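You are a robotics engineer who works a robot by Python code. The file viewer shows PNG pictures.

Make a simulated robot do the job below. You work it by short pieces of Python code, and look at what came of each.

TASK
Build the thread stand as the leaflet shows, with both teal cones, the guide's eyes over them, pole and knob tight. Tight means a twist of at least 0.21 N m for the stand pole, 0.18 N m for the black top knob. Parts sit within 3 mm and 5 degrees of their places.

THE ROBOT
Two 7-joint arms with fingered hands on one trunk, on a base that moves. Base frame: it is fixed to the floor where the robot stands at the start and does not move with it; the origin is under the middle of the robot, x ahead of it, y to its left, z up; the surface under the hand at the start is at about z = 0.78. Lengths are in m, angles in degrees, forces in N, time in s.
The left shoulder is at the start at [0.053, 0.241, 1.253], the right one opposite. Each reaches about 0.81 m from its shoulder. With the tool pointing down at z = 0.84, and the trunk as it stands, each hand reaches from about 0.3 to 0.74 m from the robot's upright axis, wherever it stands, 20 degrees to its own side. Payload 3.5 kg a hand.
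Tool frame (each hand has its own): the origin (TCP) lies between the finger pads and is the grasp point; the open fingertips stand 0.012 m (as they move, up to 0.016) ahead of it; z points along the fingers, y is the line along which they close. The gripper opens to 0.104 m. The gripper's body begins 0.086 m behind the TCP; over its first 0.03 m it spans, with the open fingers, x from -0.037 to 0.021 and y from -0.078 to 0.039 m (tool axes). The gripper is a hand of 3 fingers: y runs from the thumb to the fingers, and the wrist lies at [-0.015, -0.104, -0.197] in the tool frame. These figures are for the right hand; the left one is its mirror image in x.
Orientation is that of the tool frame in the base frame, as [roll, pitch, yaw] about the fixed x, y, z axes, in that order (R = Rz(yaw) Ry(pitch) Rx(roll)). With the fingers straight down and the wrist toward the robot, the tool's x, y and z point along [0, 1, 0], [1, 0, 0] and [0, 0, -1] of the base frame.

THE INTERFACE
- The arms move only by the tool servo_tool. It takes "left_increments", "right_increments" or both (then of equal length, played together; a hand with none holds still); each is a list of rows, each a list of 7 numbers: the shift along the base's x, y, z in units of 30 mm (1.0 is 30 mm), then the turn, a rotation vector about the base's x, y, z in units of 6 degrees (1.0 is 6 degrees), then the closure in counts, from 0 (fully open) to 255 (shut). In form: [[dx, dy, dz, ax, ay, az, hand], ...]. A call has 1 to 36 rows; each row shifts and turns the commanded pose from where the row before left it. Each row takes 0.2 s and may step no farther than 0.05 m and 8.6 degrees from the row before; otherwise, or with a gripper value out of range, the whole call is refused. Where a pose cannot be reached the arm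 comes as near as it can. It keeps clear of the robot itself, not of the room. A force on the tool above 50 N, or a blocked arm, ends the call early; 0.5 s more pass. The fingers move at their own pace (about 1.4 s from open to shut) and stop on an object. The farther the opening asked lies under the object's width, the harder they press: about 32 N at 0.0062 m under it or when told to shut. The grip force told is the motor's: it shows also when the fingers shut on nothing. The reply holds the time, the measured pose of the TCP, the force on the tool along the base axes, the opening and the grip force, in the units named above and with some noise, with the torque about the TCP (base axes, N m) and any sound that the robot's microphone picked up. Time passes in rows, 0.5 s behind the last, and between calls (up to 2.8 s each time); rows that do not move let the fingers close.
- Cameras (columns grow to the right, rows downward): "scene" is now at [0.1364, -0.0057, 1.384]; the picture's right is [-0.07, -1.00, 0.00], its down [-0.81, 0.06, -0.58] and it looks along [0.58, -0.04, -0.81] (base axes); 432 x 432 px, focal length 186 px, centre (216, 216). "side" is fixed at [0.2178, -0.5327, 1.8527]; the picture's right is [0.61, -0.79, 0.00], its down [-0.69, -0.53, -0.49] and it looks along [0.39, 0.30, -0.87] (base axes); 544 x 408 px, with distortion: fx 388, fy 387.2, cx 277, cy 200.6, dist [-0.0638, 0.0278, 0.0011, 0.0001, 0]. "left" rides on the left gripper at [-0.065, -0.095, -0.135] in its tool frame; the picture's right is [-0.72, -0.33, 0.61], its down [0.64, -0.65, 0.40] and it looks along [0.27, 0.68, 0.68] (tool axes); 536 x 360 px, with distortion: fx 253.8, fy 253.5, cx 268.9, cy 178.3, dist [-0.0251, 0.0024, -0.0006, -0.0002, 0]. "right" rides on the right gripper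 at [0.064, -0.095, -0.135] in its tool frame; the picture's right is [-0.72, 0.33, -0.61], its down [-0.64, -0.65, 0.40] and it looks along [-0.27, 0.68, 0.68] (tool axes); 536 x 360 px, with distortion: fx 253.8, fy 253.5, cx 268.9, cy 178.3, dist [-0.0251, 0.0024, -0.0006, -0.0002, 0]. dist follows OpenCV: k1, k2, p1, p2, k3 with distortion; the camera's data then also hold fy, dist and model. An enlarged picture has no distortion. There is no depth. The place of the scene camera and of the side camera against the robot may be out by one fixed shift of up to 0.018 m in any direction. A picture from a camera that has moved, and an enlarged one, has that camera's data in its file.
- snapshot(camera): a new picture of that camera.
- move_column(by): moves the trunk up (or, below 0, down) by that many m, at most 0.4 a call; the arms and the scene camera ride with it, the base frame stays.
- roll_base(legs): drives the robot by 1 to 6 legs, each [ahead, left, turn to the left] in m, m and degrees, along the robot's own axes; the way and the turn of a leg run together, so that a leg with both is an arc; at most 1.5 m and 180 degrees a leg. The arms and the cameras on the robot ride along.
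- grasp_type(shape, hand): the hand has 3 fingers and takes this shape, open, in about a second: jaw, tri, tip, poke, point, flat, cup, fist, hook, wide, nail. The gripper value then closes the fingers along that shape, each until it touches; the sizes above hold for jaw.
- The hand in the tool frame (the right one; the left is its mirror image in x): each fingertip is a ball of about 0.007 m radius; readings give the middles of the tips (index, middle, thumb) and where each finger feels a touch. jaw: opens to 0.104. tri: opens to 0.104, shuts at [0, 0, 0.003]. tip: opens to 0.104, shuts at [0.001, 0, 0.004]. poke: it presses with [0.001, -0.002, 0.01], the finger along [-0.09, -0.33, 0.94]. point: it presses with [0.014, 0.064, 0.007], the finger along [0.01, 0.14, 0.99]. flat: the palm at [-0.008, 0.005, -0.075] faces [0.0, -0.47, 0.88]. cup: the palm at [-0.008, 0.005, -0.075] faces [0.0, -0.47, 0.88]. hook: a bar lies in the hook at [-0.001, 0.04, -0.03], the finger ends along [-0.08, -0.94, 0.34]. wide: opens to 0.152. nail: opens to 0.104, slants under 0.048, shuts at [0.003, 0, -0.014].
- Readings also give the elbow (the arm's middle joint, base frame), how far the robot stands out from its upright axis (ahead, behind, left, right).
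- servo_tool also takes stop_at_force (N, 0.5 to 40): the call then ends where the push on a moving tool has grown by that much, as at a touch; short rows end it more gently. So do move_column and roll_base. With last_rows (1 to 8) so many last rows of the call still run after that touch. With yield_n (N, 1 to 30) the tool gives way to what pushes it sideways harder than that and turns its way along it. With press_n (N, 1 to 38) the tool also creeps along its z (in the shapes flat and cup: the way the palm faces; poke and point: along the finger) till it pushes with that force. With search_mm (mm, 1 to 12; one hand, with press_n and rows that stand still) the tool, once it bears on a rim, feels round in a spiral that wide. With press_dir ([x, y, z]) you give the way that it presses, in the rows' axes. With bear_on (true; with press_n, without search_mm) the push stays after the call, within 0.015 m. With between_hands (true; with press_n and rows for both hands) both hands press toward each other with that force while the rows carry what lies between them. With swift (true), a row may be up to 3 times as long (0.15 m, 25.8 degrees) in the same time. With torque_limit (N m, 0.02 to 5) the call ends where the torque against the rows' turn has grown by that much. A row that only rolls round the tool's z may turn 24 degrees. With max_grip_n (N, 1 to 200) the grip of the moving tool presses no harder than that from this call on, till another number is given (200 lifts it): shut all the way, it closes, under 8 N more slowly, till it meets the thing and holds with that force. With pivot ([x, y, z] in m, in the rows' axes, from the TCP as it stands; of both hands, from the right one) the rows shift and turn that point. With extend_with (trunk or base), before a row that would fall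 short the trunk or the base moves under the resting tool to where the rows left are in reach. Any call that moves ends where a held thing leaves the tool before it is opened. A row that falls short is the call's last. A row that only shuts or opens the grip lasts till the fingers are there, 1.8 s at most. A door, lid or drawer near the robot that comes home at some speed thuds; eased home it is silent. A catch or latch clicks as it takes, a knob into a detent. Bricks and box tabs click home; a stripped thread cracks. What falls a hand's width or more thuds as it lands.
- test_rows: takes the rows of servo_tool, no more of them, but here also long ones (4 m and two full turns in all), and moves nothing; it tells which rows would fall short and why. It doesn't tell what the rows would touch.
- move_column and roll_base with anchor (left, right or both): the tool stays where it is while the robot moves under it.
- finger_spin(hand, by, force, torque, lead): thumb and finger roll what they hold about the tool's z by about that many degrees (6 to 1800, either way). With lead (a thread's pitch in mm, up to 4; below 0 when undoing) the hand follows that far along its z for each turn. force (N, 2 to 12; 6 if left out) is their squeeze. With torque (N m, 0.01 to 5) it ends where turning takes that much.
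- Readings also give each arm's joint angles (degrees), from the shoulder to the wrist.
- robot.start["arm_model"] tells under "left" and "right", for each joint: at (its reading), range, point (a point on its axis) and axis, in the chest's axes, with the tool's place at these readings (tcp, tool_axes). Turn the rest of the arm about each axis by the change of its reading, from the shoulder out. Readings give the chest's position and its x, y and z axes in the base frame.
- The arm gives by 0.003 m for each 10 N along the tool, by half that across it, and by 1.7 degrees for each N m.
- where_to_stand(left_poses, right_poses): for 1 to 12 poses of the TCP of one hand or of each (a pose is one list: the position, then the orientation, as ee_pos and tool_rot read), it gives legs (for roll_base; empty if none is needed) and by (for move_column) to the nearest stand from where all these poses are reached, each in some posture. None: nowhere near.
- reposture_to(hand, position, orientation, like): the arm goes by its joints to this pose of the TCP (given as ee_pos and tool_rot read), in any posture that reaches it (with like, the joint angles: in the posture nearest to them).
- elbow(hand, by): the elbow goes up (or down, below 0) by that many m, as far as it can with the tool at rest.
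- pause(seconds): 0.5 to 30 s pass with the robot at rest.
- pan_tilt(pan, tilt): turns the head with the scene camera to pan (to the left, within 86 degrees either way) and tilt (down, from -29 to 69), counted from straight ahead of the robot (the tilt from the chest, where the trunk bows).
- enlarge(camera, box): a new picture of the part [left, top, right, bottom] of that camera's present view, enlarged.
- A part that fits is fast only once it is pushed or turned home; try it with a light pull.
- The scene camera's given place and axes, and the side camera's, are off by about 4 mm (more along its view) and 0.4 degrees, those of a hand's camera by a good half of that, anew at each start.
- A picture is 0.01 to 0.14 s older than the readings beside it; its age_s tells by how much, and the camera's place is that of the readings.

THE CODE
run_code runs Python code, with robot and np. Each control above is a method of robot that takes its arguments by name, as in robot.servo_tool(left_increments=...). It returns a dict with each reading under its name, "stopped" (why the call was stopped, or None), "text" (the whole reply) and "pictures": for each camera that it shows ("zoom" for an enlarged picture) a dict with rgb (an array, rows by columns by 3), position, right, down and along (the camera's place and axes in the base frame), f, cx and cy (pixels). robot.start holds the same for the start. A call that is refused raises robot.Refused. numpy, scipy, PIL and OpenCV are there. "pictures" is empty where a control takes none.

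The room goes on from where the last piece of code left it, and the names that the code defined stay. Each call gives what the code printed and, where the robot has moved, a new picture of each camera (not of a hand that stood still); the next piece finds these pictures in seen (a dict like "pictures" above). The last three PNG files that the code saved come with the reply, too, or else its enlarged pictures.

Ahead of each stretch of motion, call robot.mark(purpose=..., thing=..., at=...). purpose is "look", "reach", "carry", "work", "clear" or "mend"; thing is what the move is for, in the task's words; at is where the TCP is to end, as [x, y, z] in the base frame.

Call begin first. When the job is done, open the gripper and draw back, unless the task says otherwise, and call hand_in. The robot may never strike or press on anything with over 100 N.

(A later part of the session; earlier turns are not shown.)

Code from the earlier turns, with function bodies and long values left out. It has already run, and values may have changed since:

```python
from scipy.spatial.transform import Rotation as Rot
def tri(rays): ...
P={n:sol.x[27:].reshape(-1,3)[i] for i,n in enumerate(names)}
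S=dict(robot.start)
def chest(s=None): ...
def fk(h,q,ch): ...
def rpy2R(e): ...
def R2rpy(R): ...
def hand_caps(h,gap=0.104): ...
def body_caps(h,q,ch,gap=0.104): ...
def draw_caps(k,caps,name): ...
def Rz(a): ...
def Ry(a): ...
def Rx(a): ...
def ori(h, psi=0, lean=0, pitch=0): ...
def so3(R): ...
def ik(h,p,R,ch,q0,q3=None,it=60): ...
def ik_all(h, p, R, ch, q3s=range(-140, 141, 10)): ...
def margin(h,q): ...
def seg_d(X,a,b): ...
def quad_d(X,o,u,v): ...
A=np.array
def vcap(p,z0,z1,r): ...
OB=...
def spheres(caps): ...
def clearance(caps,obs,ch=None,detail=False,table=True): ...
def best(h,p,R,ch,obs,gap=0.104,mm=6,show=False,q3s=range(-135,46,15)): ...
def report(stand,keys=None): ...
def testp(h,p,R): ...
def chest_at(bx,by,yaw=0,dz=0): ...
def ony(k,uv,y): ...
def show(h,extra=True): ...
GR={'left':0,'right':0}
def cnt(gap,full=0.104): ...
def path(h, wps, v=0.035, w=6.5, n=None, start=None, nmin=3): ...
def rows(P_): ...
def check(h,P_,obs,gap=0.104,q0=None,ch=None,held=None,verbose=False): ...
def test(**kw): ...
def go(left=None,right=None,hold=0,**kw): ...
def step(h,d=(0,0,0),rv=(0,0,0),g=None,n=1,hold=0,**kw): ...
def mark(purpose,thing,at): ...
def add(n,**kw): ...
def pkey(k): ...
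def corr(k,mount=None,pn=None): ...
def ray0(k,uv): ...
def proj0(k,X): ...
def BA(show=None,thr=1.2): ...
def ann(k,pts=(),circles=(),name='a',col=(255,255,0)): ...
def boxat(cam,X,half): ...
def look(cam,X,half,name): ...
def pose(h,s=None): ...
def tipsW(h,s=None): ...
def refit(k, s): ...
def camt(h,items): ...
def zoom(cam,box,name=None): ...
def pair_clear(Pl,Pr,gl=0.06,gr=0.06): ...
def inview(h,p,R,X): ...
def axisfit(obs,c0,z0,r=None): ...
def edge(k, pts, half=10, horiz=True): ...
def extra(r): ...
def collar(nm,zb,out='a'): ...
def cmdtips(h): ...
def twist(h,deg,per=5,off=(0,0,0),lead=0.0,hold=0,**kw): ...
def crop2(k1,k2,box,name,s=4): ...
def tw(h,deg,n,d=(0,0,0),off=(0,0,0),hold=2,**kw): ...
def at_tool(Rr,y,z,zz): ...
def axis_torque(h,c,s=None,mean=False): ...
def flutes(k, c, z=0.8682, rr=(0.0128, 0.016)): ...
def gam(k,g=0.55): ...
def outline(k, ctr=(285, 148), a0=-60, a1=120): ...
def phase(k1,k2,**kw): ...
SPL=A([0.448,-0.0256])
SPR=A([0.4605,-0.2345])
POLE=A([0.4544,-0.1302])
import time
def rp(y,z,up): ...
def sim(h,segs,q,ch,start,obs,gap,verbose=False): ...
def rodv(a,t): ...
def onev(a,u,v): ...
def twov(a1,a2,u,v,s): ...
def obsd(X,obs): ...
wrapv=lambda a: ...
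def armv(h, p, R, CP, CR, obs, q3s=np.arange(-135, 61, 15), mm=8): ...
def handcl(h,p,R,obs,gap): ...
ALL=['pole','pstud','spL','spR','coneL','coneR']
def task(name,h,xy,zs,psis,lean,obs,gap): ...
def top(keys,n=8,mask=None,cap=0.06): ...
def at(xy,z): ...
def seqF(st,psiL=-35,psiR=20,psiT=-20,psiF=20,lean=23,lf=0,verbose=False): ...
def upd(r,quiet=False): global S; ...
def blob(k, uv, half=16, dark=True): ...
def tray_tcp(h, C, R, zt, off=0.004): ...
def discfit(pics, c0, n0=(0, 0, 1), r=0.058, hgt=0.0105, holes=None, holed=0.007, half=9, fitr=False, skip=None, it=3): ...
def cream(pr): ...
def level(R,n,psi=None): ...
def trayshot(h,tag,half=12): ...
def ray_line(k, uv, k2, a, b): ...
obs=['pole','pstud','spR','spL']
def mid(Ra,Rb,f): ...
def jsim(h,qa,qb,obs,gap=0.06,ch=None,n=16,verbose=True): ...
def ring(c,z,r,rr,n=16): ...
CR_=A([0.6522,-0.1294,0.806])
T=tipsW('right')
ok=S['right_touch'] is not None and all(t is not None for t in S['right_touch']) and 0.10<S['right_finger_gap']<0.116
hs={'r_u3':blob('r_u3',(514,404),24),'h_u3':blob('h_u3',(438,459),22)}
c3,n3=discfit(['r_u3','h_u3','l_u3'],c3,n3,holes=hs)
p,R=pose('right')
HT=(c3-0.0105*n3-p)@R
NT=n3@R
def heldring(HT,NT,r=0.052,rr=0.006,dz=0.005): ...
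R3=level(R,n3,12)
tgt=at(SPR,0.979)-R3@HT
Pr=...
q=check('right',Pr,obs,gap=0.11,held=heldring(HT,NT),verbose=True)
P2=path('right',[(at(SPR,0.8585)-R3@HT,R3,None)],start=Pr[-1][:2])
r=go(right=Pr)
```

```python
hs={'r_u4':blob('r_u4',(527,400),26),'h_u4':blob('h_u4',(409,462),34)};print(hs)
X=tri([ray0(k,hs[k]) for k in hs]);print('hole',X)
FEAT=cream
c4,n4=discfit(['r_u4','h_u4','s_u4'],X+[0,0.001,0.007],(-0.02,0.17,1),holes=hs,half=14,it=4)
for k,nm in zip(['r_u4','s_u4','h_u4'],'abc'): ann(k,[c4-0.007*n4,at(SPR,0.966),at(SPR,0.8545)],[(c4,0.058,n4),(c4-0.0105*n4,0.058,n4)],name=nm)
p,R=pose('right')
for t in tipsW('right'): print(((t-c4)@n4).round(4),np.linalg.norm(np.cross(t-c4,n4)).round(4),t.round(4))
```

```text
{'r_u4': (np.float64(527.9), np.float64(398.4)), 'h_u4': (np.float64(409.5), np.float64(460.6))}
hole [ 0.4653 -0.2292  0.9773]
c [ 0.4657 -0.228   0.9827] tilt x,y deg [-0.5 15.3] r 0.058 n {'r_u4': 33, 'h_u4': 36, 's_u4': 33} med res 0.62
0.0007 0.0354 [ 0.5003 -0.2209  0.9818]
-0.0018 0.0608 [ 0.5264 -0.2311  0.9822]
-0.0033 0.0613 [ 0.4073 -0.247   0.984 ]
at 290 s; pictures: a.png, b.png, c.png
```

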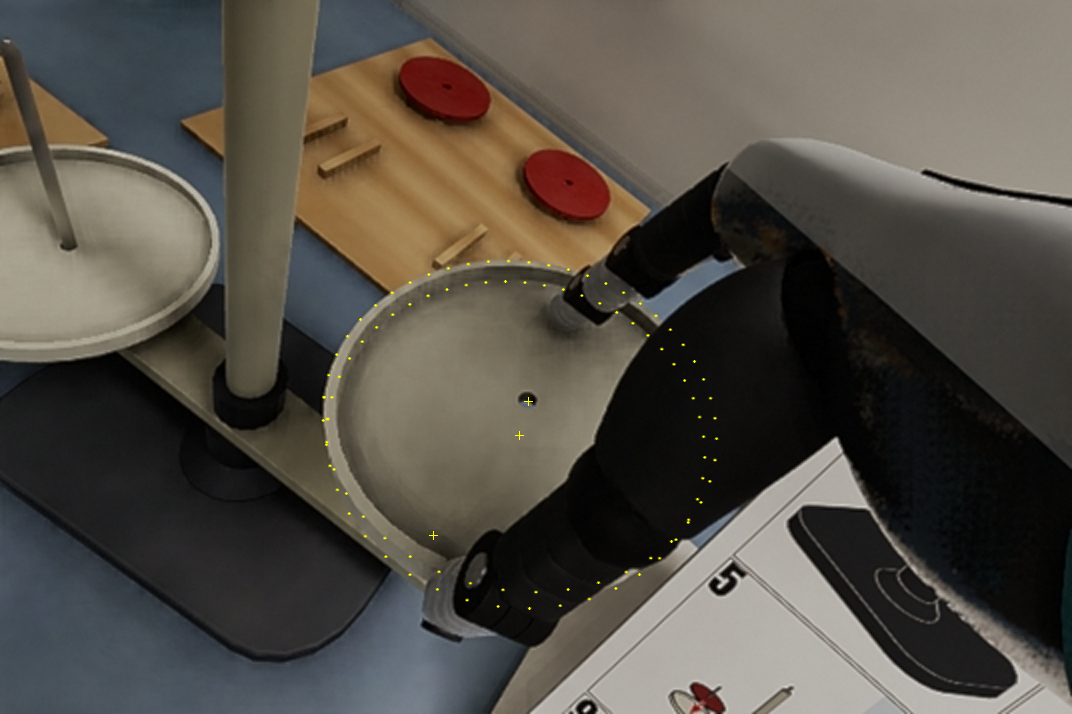

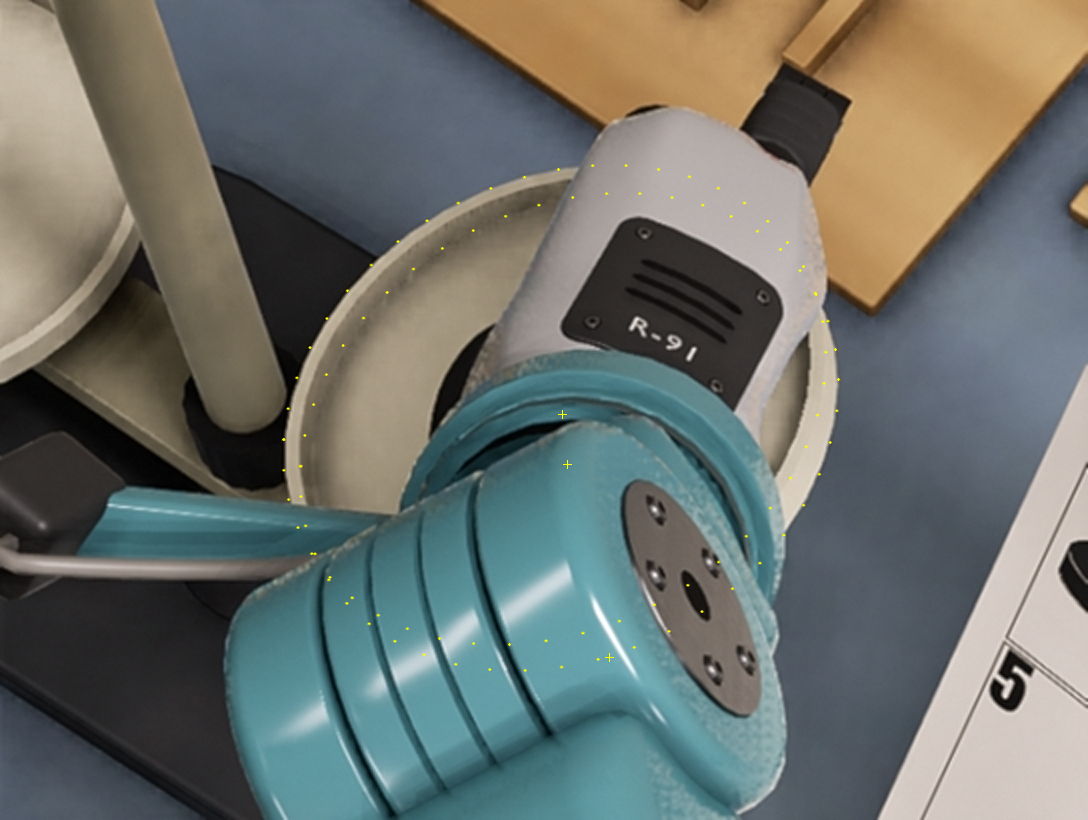

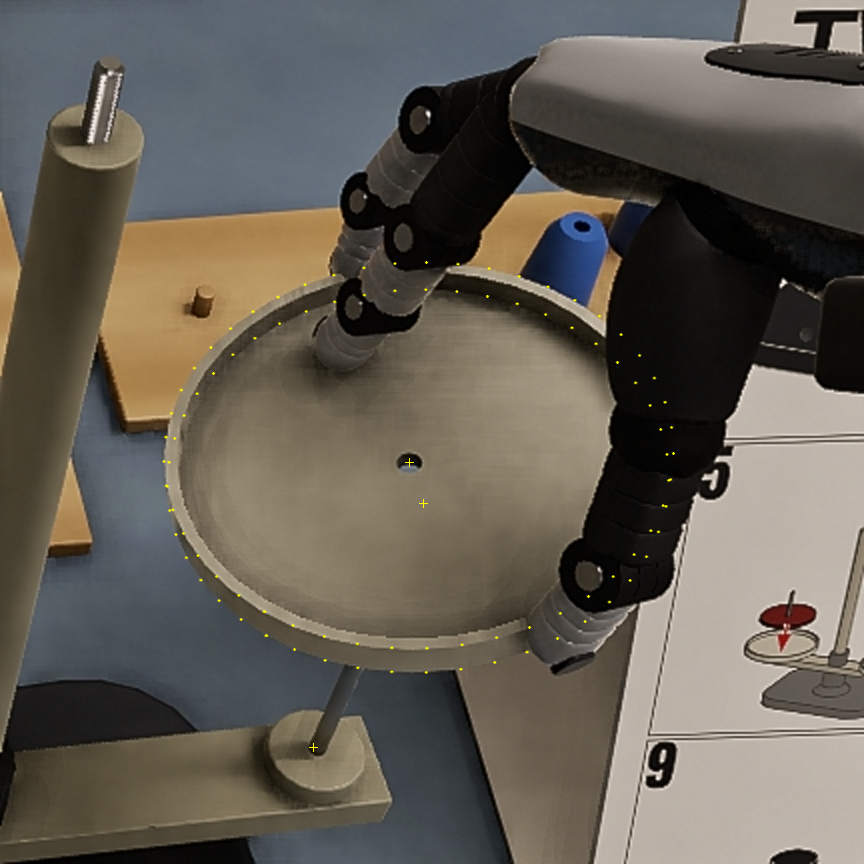

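```python
refs={'h_u4':[((0.4607,-0.2345,0.8545),(316.5,749)),((0.4545,-0.1301,1.1145),(108.5,64)),((0.4544,-0.1302,1.097),(96,137.5)),(tuple(P['plug1']),(582,227))],
      'r_u4':[((0.4484,-0.0256,0.966),(8,42)),((0.4484,-0.0256,0.862),(68,245)),(tuple(P['feltL']),(447,87)),(tuple(P['feltR']),(569,183)),(tuple(P['b1NL']),(182,122))]}
for k in refs:
    for X_,uv in refs[k]: print(k,(A(uv)-proj0(k,A(X_))).round(1))
for sh in ((0,0),(2.5,1.5)):
    hs2={'r_u4':(527.5,400),'h_u4':(409.3-sh[0],462.5-sh[1])};X=tri([ray0(k,hs2[k]) for k in hs2]);print(X,[(proj0(k,X)-hs2[k]).round(1) for k in hs2])
ray=ray0('h_u4',(409.3,462.5));print(ray[1],ray0('r_u4',(527.5,400))[1])
a=look('right',X,0.02,'r_h');ann('r_h',[X],[(X,0.003,n4),(X-0.004*n4,0.003,n4)],name='a')
a=look('scene',X,0.02,'h_h');ann('h_h',[X],[(X,0.003,n4),(X-0.004*n4,0.003,n4)],name='b')
```

```text
h_u4 [3.  1.7]
h_u4 [-0.6 -1. ]
h_u4 [1.3 1.3]
h_u4 [0.1 0.4]
r_u4 [ 1.9 -1.8]
r_u4 [-0.6 -0.9]
r_u4 [0.1 0.4]
r_u4 [0.  0.4]
r_u4 [0.8 0.1]
[ 0.4654 -0.2294  0.9765] [array([-0.1,  0.3]), array([-0.1, -0.4])]
[ 0.4663 -0.2294  0.9756] [array([ 0.3, -0.5]), array([0.2, 0.6])]
[ 0.5819 -0.3656 -0.7264] [ 0.5597  0.0061 -0.8287]
at 290 s; pictures: a.png, b.png
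```

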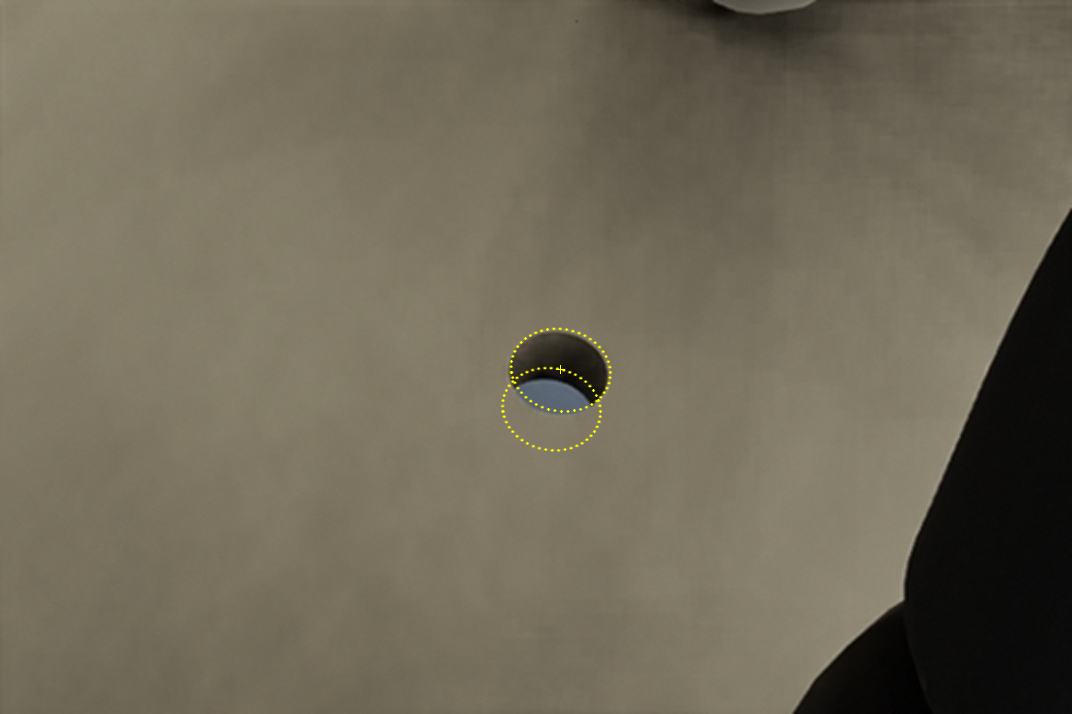

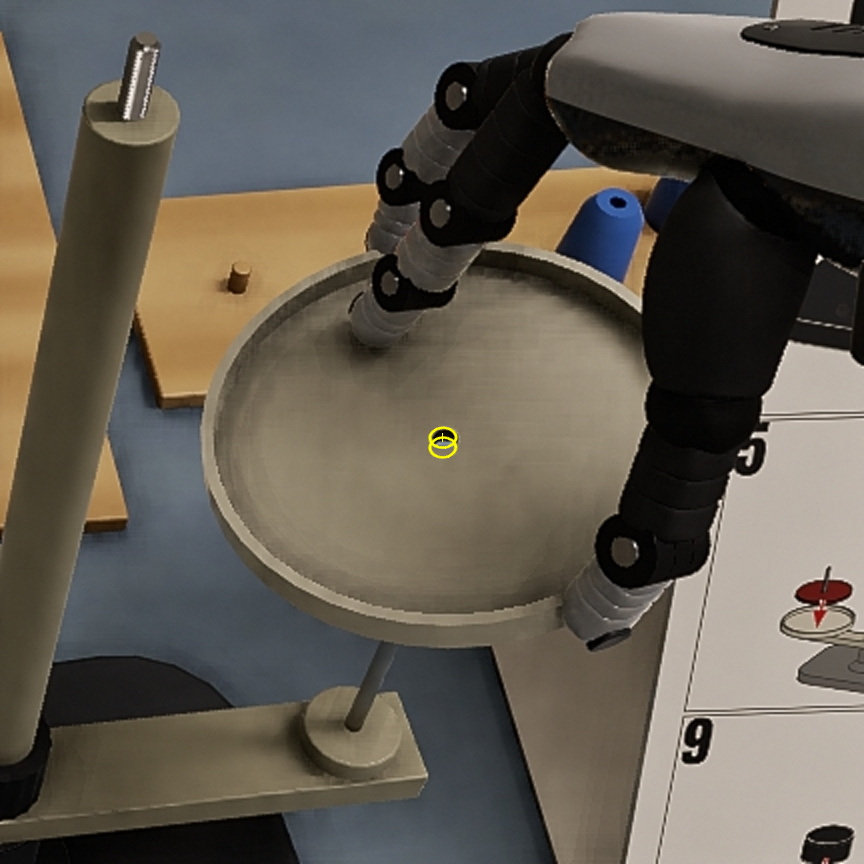

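```python
p,R=pose('right');g=GR['right']
Hb=A([0.4658,-0.2295,0.9761])-0.0048*n4
ax=np.cross(n4,[0,0,1]);ax/=np.linalg.norm(ax);Q=Rot.from_rotvec(np.radians(9)*ax).as_matrix()
HT=(Hb-p)@R;NT=n4@R;R5=Q@R
a1=at((0.4606,-0.2346),0.9725)-R5@HT
P1=path('right',[(a1,R5,None)],n=4)
for dz in np.cumsum([0.003,0.003,0.002,0.002,0.002,0.002,0.003,0.004]): P1.append((a1-[0,0,dz],R5,g))
check('right',P1,['pole','pstud'],gap=0.11)
mark('mend','right tray',P1[-1][0])
r=go(right=P1,stop_at_force=2.5)
HT=HT-0.001*NT+0.0023*NT
ks,c,n=trayshot('right','u5')
```

```text
rows 12 min clearance ((0.04, 'leafF', 'backM'), 11, True) ik fails [] end q [  91.   73. -110.  116.   64.  -24.   52.] elbow [ 0.165 -0.521  1.237]
right p [0.4602, -0.2425, 0.9678] rot [175.8, -23.9, 103.3] F [-0.3, 0.4, -0.4] T [0.02, 0.01, -0.01] gap 0.1071 grip 15.6
   q [90.5, 73.5, -108.8, 116.5, 65.0, -24.2, 50.7] elbow [0.163, -0.5248, 1.2352] tips [[0.0049, 0.0339, 0.0077], [-0.0098, 0.0593, 0.0043], [0.0007, -0.0603, 0.0002]] chest [0.0334, 0.0007, 1.2566] t 292.3
  * right_touch : [None, [-0.0089, 0.0553, 0.0036], [0.001, -0.0554, -0.0002]]
  * right joints allow a turn about the tool's z of : [150.0, 0.0]
expected c [ 0.4597 -0.2335  0.9657] [-0.002  0.11   0.994] [array([537., 384.]), array([556., 433.]), array([438., 452.])]
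at 292 s; pictures: scene, right, side, a.png, b.png, c.png
```

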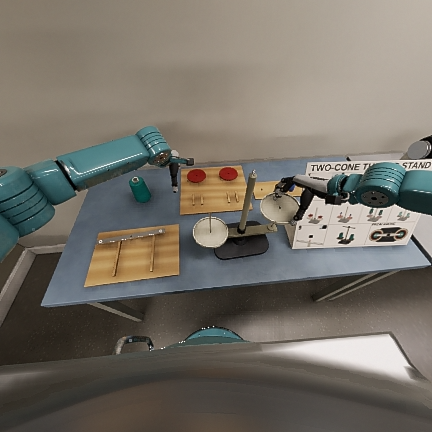

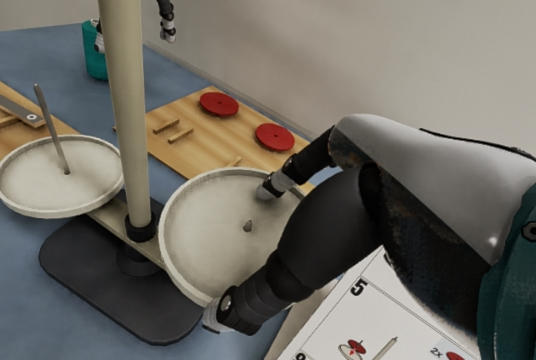

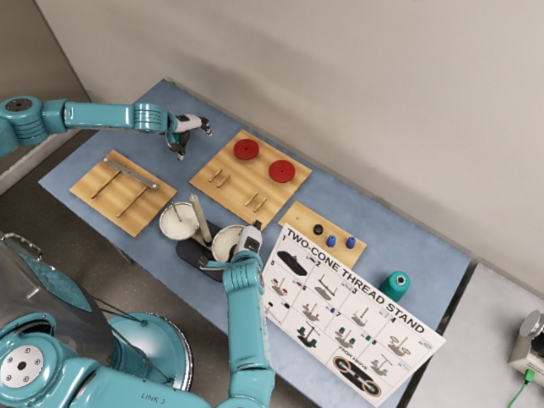

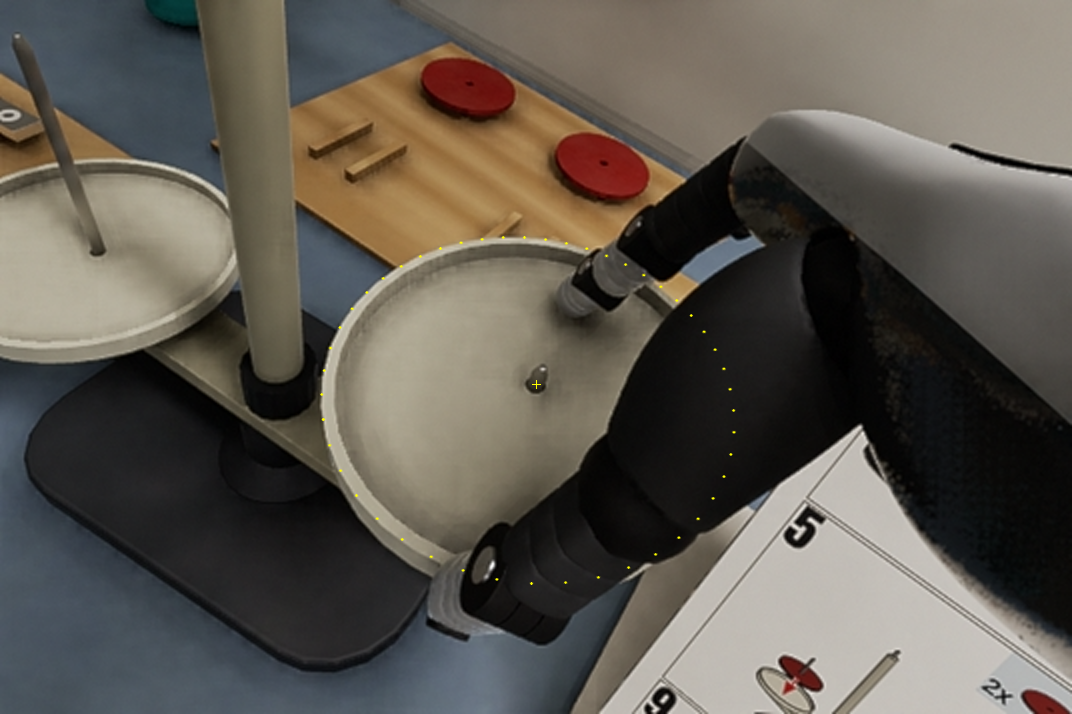

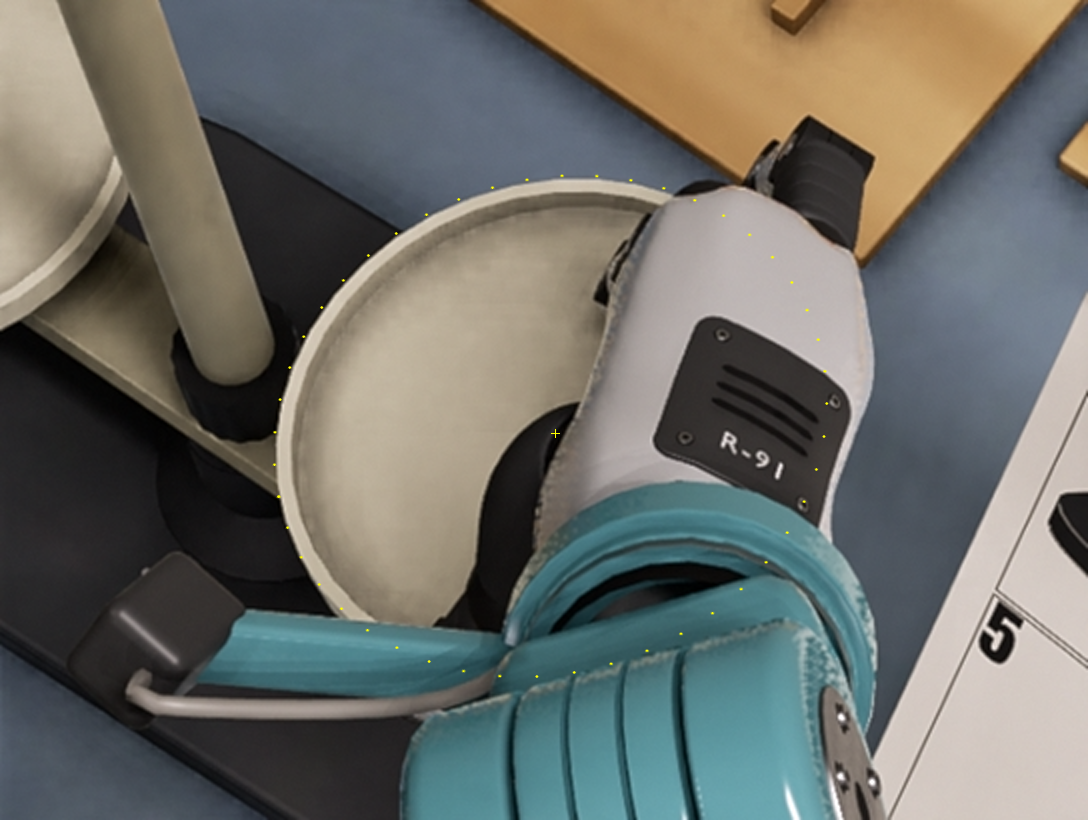

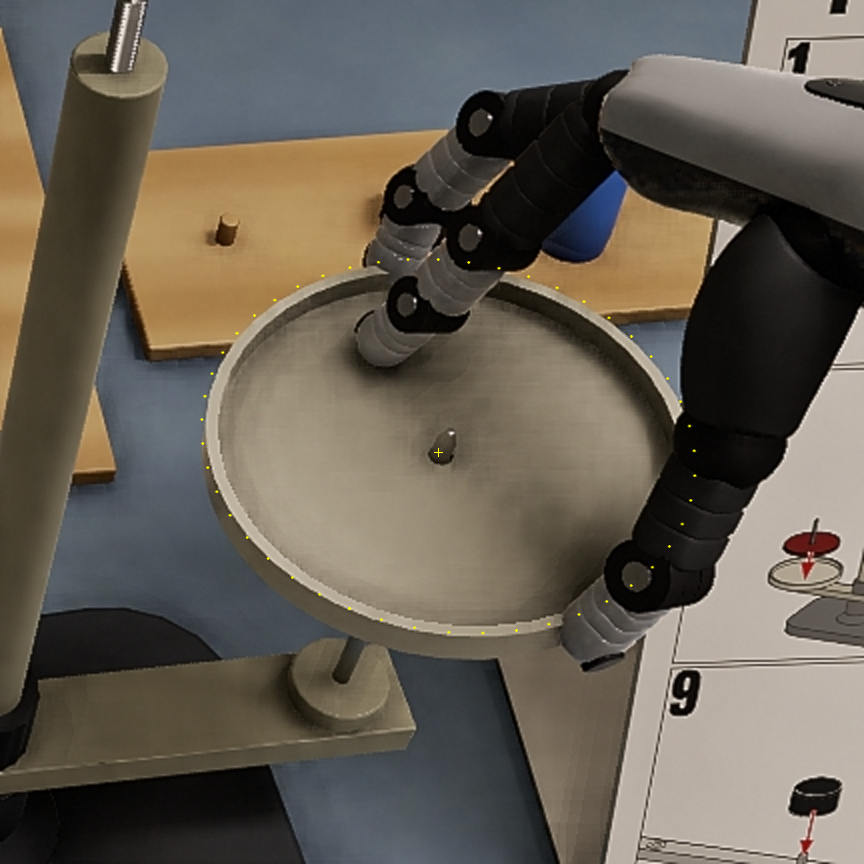

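```python
p,R=pose('right');piv=at((0.4606,-0.2346),0.959)
for dpsi in (-25,-12,0,12):
    Q=Rz(dpsi);pe=piv-[0,0,0.094]+Q@(p-piv);q,ok=ik('right',pe,Q@R,chest(),A(S['right_joint angles']))
    print(dpsi,ok,q.round(0),[clearance(body_caps('right',q,chest(),gp),['pole','pstud'],chest(),True,table=False)[:3] for gp in(0.11,0.15)])
```

```text
-25 True [ 61.  66. -95. 118.   8. -42. 112.] [[(0.014, 'leafF', 'backM'), (0.059, 'leafB', 'mid1'), (0.092, 'pole', 'th2')], [(0.014, 'leafF', 'backM'), (0.051, 'leafB', 'mid1'), (0.096, 'pole', 'cam')]]
-12 True [ 65.  68. -97. 112.  18. -26.  94.] [[(0.013, 'leafF', 'backM'), (0.06, 'leafB', 'mid1'), (0.104, 'pole', 'th2')], [(0.013, 'leafF', 'backM'), (0.054, 'leafB', 'mid1'), (0.112, 'pole', 'backI')]]
0 True [  74.   67. -107.  106.   44.  -14.   65.] [[(0.013, 'leafF', 'backM'), (0.066, 'leafB', 'mid1'), (0.096, 'pole', 'idx2')], [(0.013, 'leafF', 'backM'), (0.063, 'leafB', 'mid1'), (0.105, 'pole', 'idx2')]]
12 True [  80.   64. -113.   98.  113.  -12.   -9.] [[(0.01, 'leafF', 'backM'), (0.063, 'leafB', 'backM'), (0.084, 'pole', 'idx2')], [(0.01, 'leafF', 'backM'), (0.063, 'leafB', 'backM'), (0.09, 'pole', 'idx2')]]
at 292 s; pictures: none, as the robot has not moved
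```

```python
g=GR['right'];N=19;P1=[(p,R,g)]
for i in range(1,N+1):
    f=i/N;Q=Rz(-10*f);P1.append((piv-[0,0,0.092*f]+Q@(p-piv),Q@R,g))
mark('carry','right tray',P1[-1][0])
r=go(right=P1,stop_at_force=3.5)
ks,c,n=trayshot('right','u6')
```

```text
right p [0.4583, -0.242, 0.8761] rot [175.7, -24.2, 93.4] F [0.5, 0.1, -1.1] T [0.05, 0.02, 0.04] gap 0.1072 grip 16.1
   q [66.7, 68.4, -98.6, 111.9, 21.9, -23.8, 90.2] elbow [0.1728, -0.5096, 1.1818] tips [[0.0048, 0.0351, 0.0083], [-0.0098, 0.0593, 0.0043], [0.0007, -0.0603, 0.0002]] chest [0.0331, -0.0006, 1.2543] t 296.7
  * right_touch : [None, [-0.009, 0.0547, 0.0049], [0.0005, -0.0552, 0.0005]]
  * right joints allow a turn about the tool's z of : [140.0, -360.0]
expected c [ 0.4585 -0.2352  0.8741] [0.015 0.105 0.994] [array([534., 388.]), array([557., 421.]), array([430., 451.])]
at 297 s; pictures: scene, right, side, a.png, b.png, c.png
```

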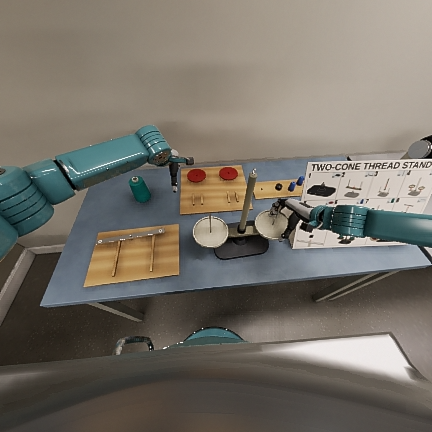

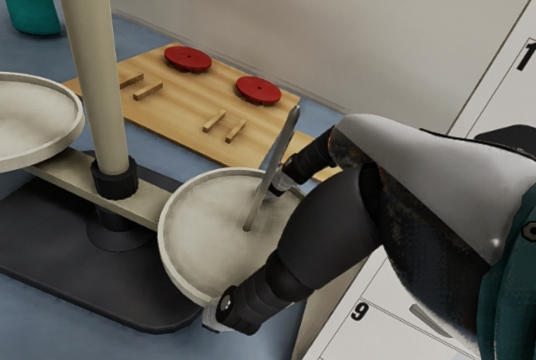

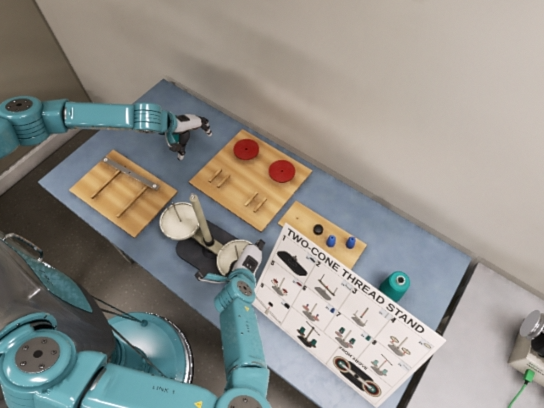

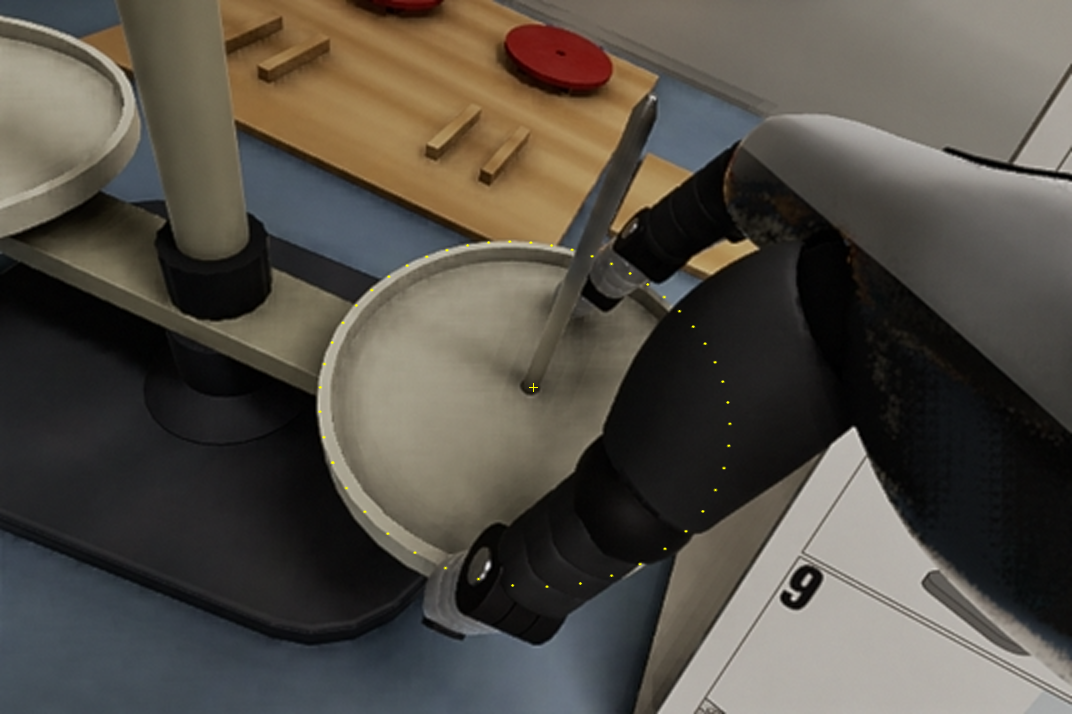

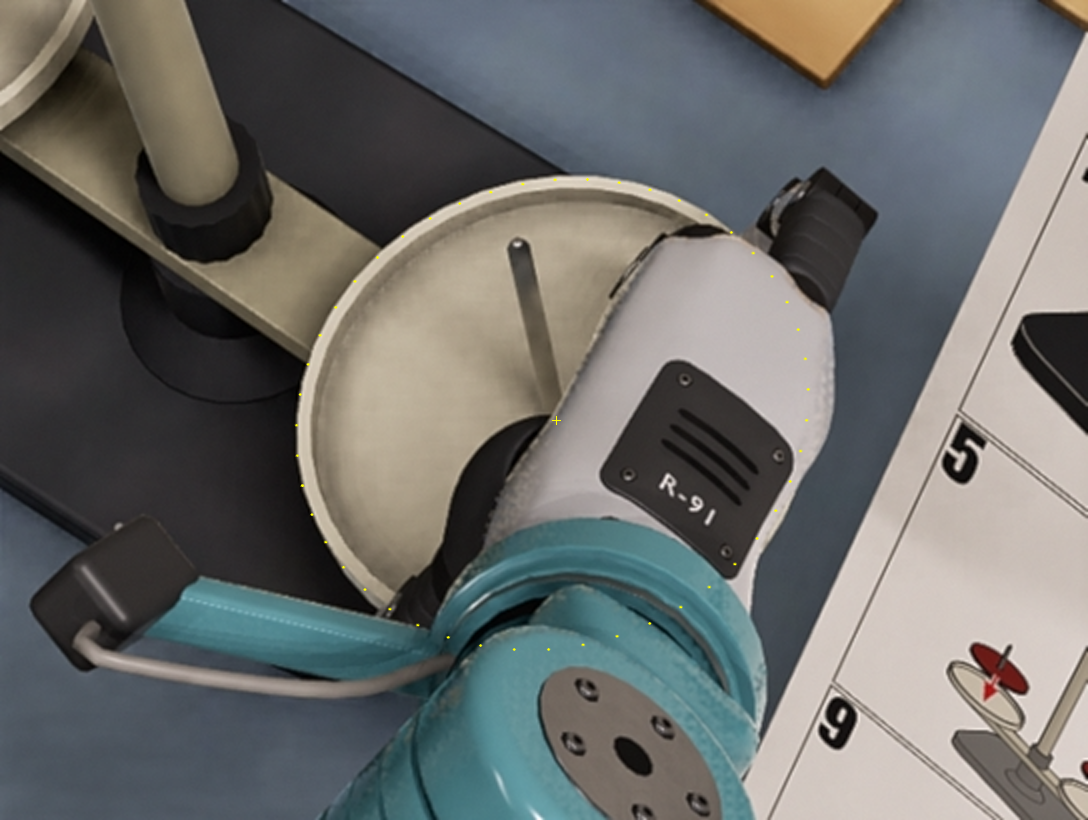

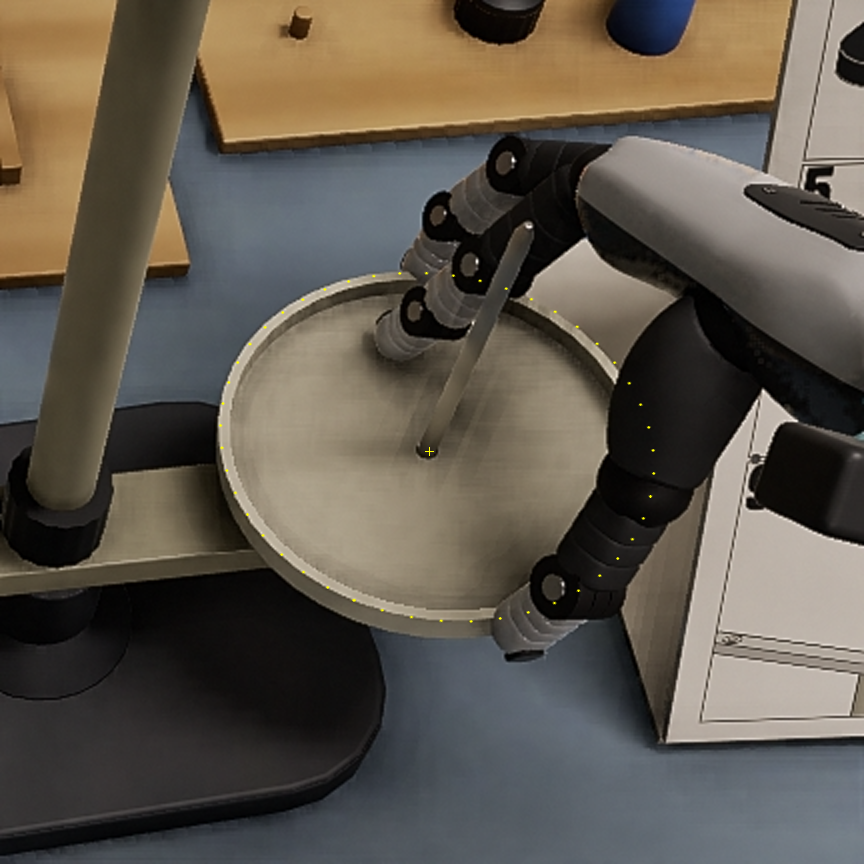

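```python
mark('clear','right tray',pose('right')[0])
r=step('right',g=10,n=1)
look('right',at(SPR,0.865),0.10,'r_u7');look('side',at(SPR,0.865),0.075,'s_u7');look('scene',at(SPR,0.865),0.075,'h_u7')
c7,n7=discfit(['r_u7','s_u7','h_u7'],at(SPR,0.869))
ann('h_u7',[at(SPR,0.966),at(SPR,0.862)],[(c7,0.058,n7)],name='a');ann('s_u7',[at(SPR,0.966),at(SPR,0.862)],[(c7,0.058,n7)],name='b')
look('right',at(SPL,0.86),0.07,'r_u8');ann('r_u8',[at(SPL,0.966),at(SPL,0.862)],name='c')
```

```text
right p [0.4582, -0.2419, 0.8763] rot [175.7, -24.2, 93.5] F [0.2, 0.0, 0.0] T [0.02, -0.03, -0.01] gap 0.1464 grip 0.0
   q [66.7, 68.5, -98.5, 112.0, 22.0, -23.8, 90.2] elbow [0.1701, -0.5128, 1.1825] tips [[0.0057, 0.0796, -0.0112], [-0.0108, 0.0797, -0.0106], [0.0001, -0.0815, -0.013]] chest [0.0329, -0.0006, 1.2543] t 298.3
  * left_mean force : [-0.07, 0.01, 0.3]
  * right_mean force : [0.03, -0.16, -0.32]
  * right joints allow a turn about the tool's z of : [140.0, -360.0]
c [ 0.4592 -0.2353  0.8689] tilt x,y deg [ 0.5 -0.5] r 0.058 n {'r_u7': 42, 's_u7': 37, 'h_u7': 41} med res 0.58
at 298 s; pictures: scene, right, side, a.png, b.png, c.png
```

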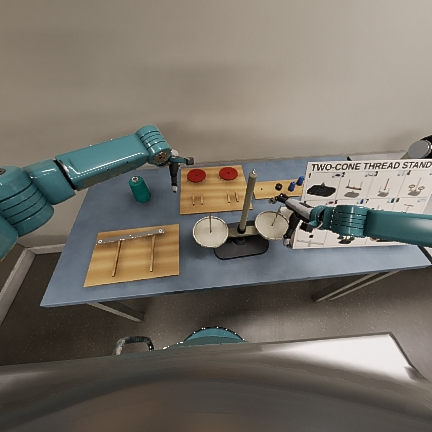

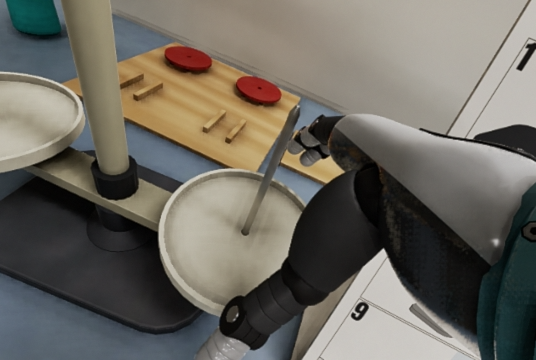

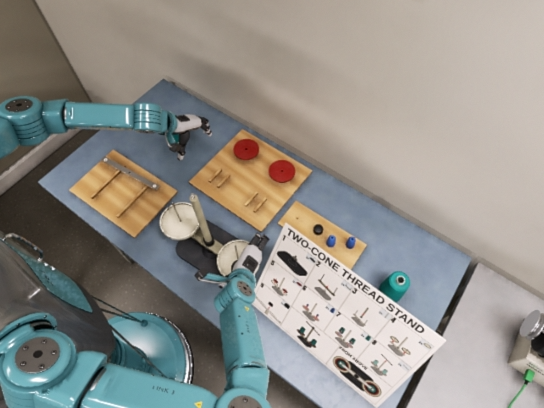

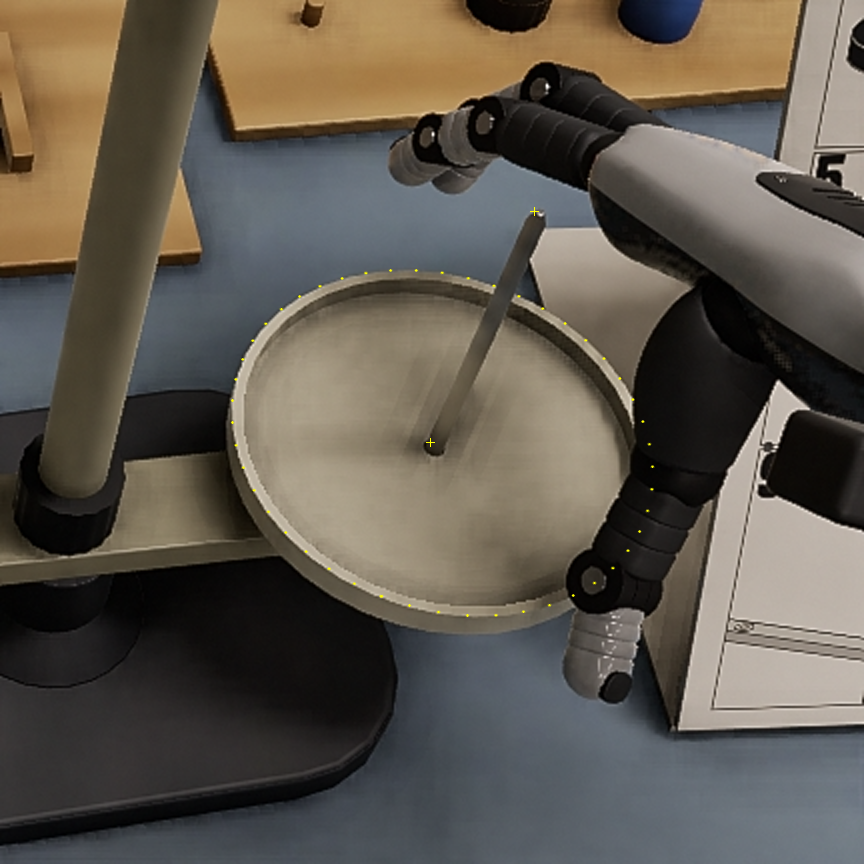

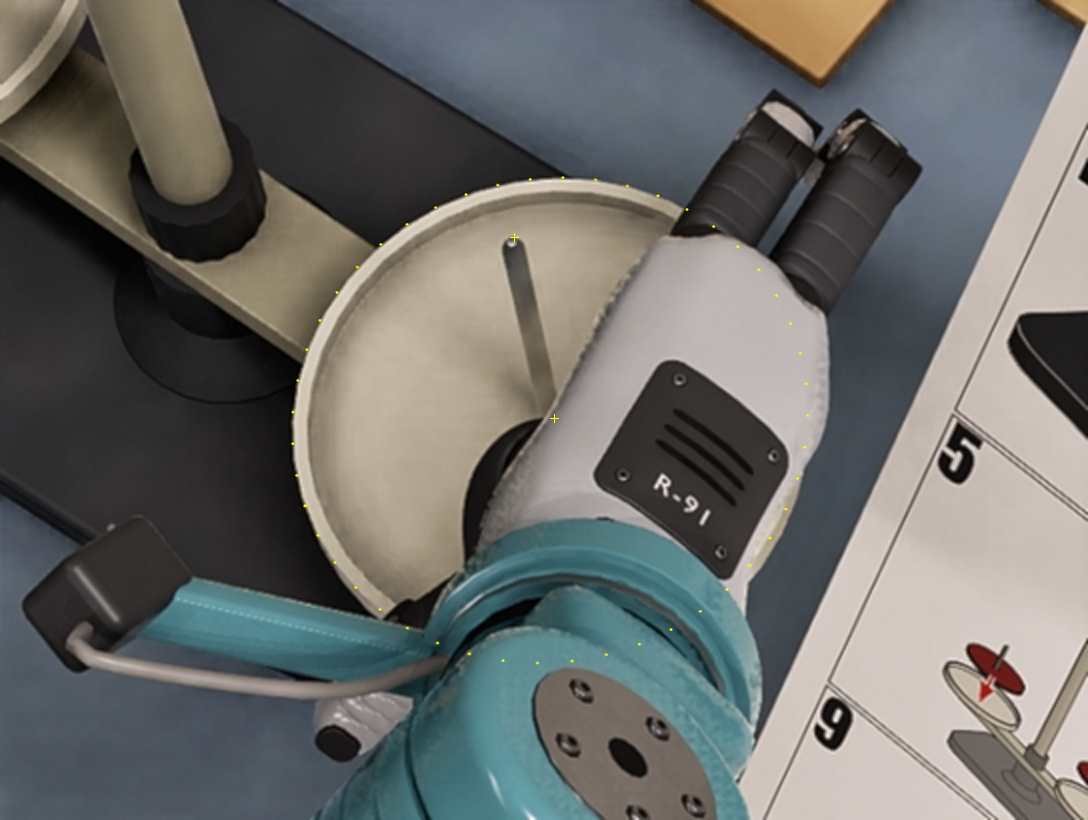

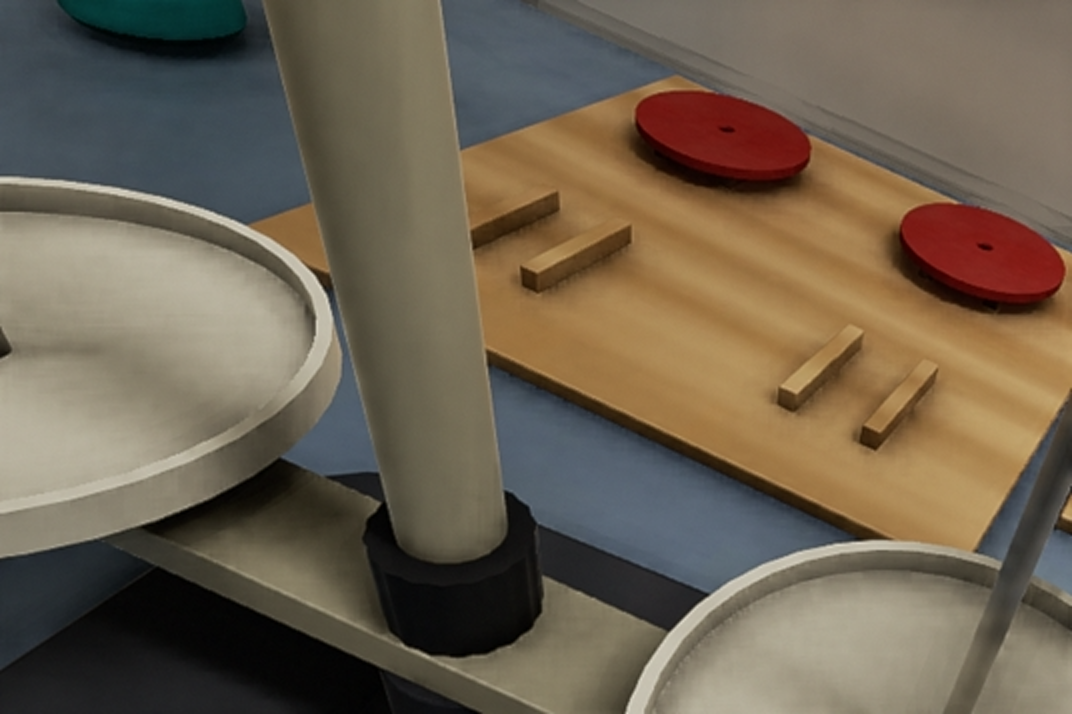

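```python
print('tip R',tri([ray0('h_u7',(538.5,214)),ray0('s_u7',(513,243))]))
SPR=A([0.4597,-0.2349]);OB['spR']=vcap(SPR,0.84,0.964,0.003)
for i,o in enumerate(ring(SPR,0.863,0.052,0.008)): OB['tR%d'%i]=o
TR=['tR%d'%i for i in range(16)]
DZ=(-0.04,0,0.04,0.08,0.12)
BS=[(x,y,w) for x in (0.07,0.10,0.125) for y in np.arange(-0.42,-0.09,0.04) for w in (10,20,30,40,50)]
ST=A([(*b,z) for b in BS for z in DZ])
CHS=[chest_at(*s) for s in ST];CP=A([c[0] for c in CHS]);CR=A([c[1] for c in CHS]);RES={}
t0=time.time();L=range(-75,61,15);Rr_=range(-60,91,15)
task('cspL','left',SPL,[0.95,1.06],L,0,['pole','pstud','spR'],0.075);task('cspR','right',SPR,[0.897,1.06],range(-30,76,15),0,['pole','pstud','spL'],0.075)
for it,gap,z in (('plug1',0.045,0.813),('plug2',0.045,0.813),('knob',0.05,0.797)):
    task(it,'right',P[it],[z,z+0.12],range(-120,136,15),0,ALL,gap)
task('coneR','right',(0.6646,-0.61),[0.865,1.0],range(-120,136,15),0,['pole'],0.08)
task('coneL','left',P['coneL'],[0.865],L,0,['pole'],0.08)
task('pspL','right',SPL,[0.897,1.005],Rr_,0,['pole','pstud','spR'],0.04)
task('guide','left',P['gC'],[0.803],[8],0,['pole'],0.04)
task('gput','left',POLE+[-0.003,0.055],[1.10,1.13],[3],0,['spR'],0.04)
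B={k:v[0].max(0) for k,v in RES.items()};print(time.time()-t0)
top(['plug1','plug2','knob','coneR','pspL','cspR'],10)
top(['plug1','plug2','knob','coneR','pspL','cspR','coneL','cspL','guide'],8)
top(['plug1','plug2','knob','coneR','pspL','cspR','cspL','guide'],6)
```

```text
tip R [ 0.4593 -0.2352  0.9662]
10.43908143043518
['plug1', 'plug2', 'knob', 'coneR', 'pspL', 'cspR']
   [ 0.07 -0.38 50.    0.04] plug1:69@105 plug2:75@-90 knob:55@105 coneR:68@-105 pspL:52@15 cspR:55@-15
   [ 0.07 -0.38 50.    0.08] plug1:67@105 plug2:69@90 knob:50@90 coneR:73@-105 pspL:55@15 cspR:66@0
   [ 0.1  -0.38 50.    0.12] plug1:72@105 plug2:69@90 knob:50@90 coneR:66@105 pspL:53@0 cspR:73@15
   [ 0.07 -0.42 50.    0.04] plug1:76@120 plug2:70@-90 knob:50@90 coneR:65@120 pspL:49@0 cspR:73@15
   [ 0.1  -0.38 50.    0.08] plug1:76@120 plug2:81@-90 knob:69@105 coneR:66@105 pspL:48@0 cspR:66@0
   [ 0.07 -0.34 40.   -0.04] plug1:60@120 plug2:72@-105 knob:52@105 coneR:66@105 pspL:46@0 cspR:55@-15
   [ 0.125 -0.38  50.     0.08 ] plug1:76@120 plug2:70@-75 knob:84@120 coneR:66@105 pspL:45@0 cspR:66@0
   [ 0.07 -0.42 50.    0.08] plug1:64@105 plug2:69@90 knob:45@90 coneR:66@105 pspL:49@0 cspR:73@15
   [ 0.07 -0.42 50.    0.  ] plug1:75@120 plug2:77@-90 knob:63@105 coneR:66@105 pspL:45@0 cspR:73@15
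   [ 0.07 -0.42 50.   -0.04] plug1:76@120 plug2:79@-90 knob:69@105 coneR:65@120 pspL:45@-15 cspR:66@0
['plug1', 'plug2', 'knob', 'coneR', 'pspL', 'cspR', 'coneL', 'cspL', 'guide']
   [ 0.125 -0.26  10.    -0.04 ] plug1:36@-105 plug2:44@-90 knob:18@90 coneR:64@-120 pspL:26@30 cspR:46@-15 coneL:151@60 cspL:50@-60 guide:169@8
   [ 0.125 -0.26  10.     0.   ] plug1:30@90 plug2:35@-90 knob:17@75 coneR:64@-120 pspL:30@30 cspR:55@-15 coneL:151@60 cspL:50@-60 guide:169@8
   [ 0.125 -0.22  10.     0.   ] plug1:33@-105 plug2:40@-90 knob:15@75 coneR:64@-120 pspL:41@15 cspR:28@-30 coneL:151@60 cspL:50@-60 guide:169@8
   [ 0.07 -0.14 10.   -0.04] plug1:10@-90 plug2:11@-75 knob:14@-90 coneR:39@-120 pspL:53@15 cspR:42@75 coneL:151@60 cspL:88@0 guide:169@8
   [ 0.07 -0.1  10.   -0.04] plug1:10@-105 plug2:9@-90 knob:13@-90 coneR:35@-105 pspL:61@0 cspR:42@75 coneL:151@60 cspL:88@0 guide:169@8
   [ 0.125 -0.3   10.     0.   ] plug1:32@90 plug2:32@75 knob:18@75 coneR:66@-105 pspL:8@45 cspR:71@30 coneL:151@60 cspL:61@-45 guide:169@8
   [ 0.1  -0.26 10.   -0.04] plug1:19@-90 plug2:26@-75 knob:7@75 coneR:64@-120 pspL:27@30 cspR:66@0 coneL:151@60 cspL:61@-45 guide:169@8
   [ 0.1  -0.3  10.   -0.04] plug1:19@90 plug2:23@-75 knob:7@75 coneR:64@-120 pspL:6@45 cspR:73@15 coneL:151@60 cspL:61@-45 guide:169@8
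['plug1', 'plug2', 'knob', 'coneR', 'pspL', 'cspR', 'cspL', 'guide']
   [ 0.1 -0.3 30.   0. ] plug1:63@120 plug2:71@-105 knob:50@90 coneR:69@-105 pspL:39@15 cspR:55@-15 cspL:88@0 guide:169@8
   [ 0.1  -0.3  30.    0.04] plug1:49@105 plug2:61@-90 knob:36@90 coneR:74@-105 pspL:50@0 cspR:55@-15 cspL:88@0 guide:169@8
   [ 0.07 -0.3  30.   -0.04] plug1:50@-105 plug2:55@-90 knob:33@105 coneR:65@120 pspL:38@30 cspR:55@-15 cspL:88@0 guide:169@8
   [ 0.07 -0.34 30.   -0.04] plug1:43@105 plug2:53@-90 knob:33@90 coneR:65@120 pspL:37@15 cspR:73@15 cspL:88@0 guide:169@8
   [ 0.1  -0.34 30.    0.  ] plug1:64@120 plug2:65@-90 knob:50@90 coneR:67@-105 pspL:29@30 cspR:66@0 cspL:88@0 guide:169@8
   [ 0.125 -0.34  30.     0.   ] plug1:76@120 plug2:78@-90 knob:68@105 coneR:66@105 pspL:28@30 cspR:66@0 cspL:88@0 guide:169@8
at 298 s; pictures: none, as the robot has not moved
```

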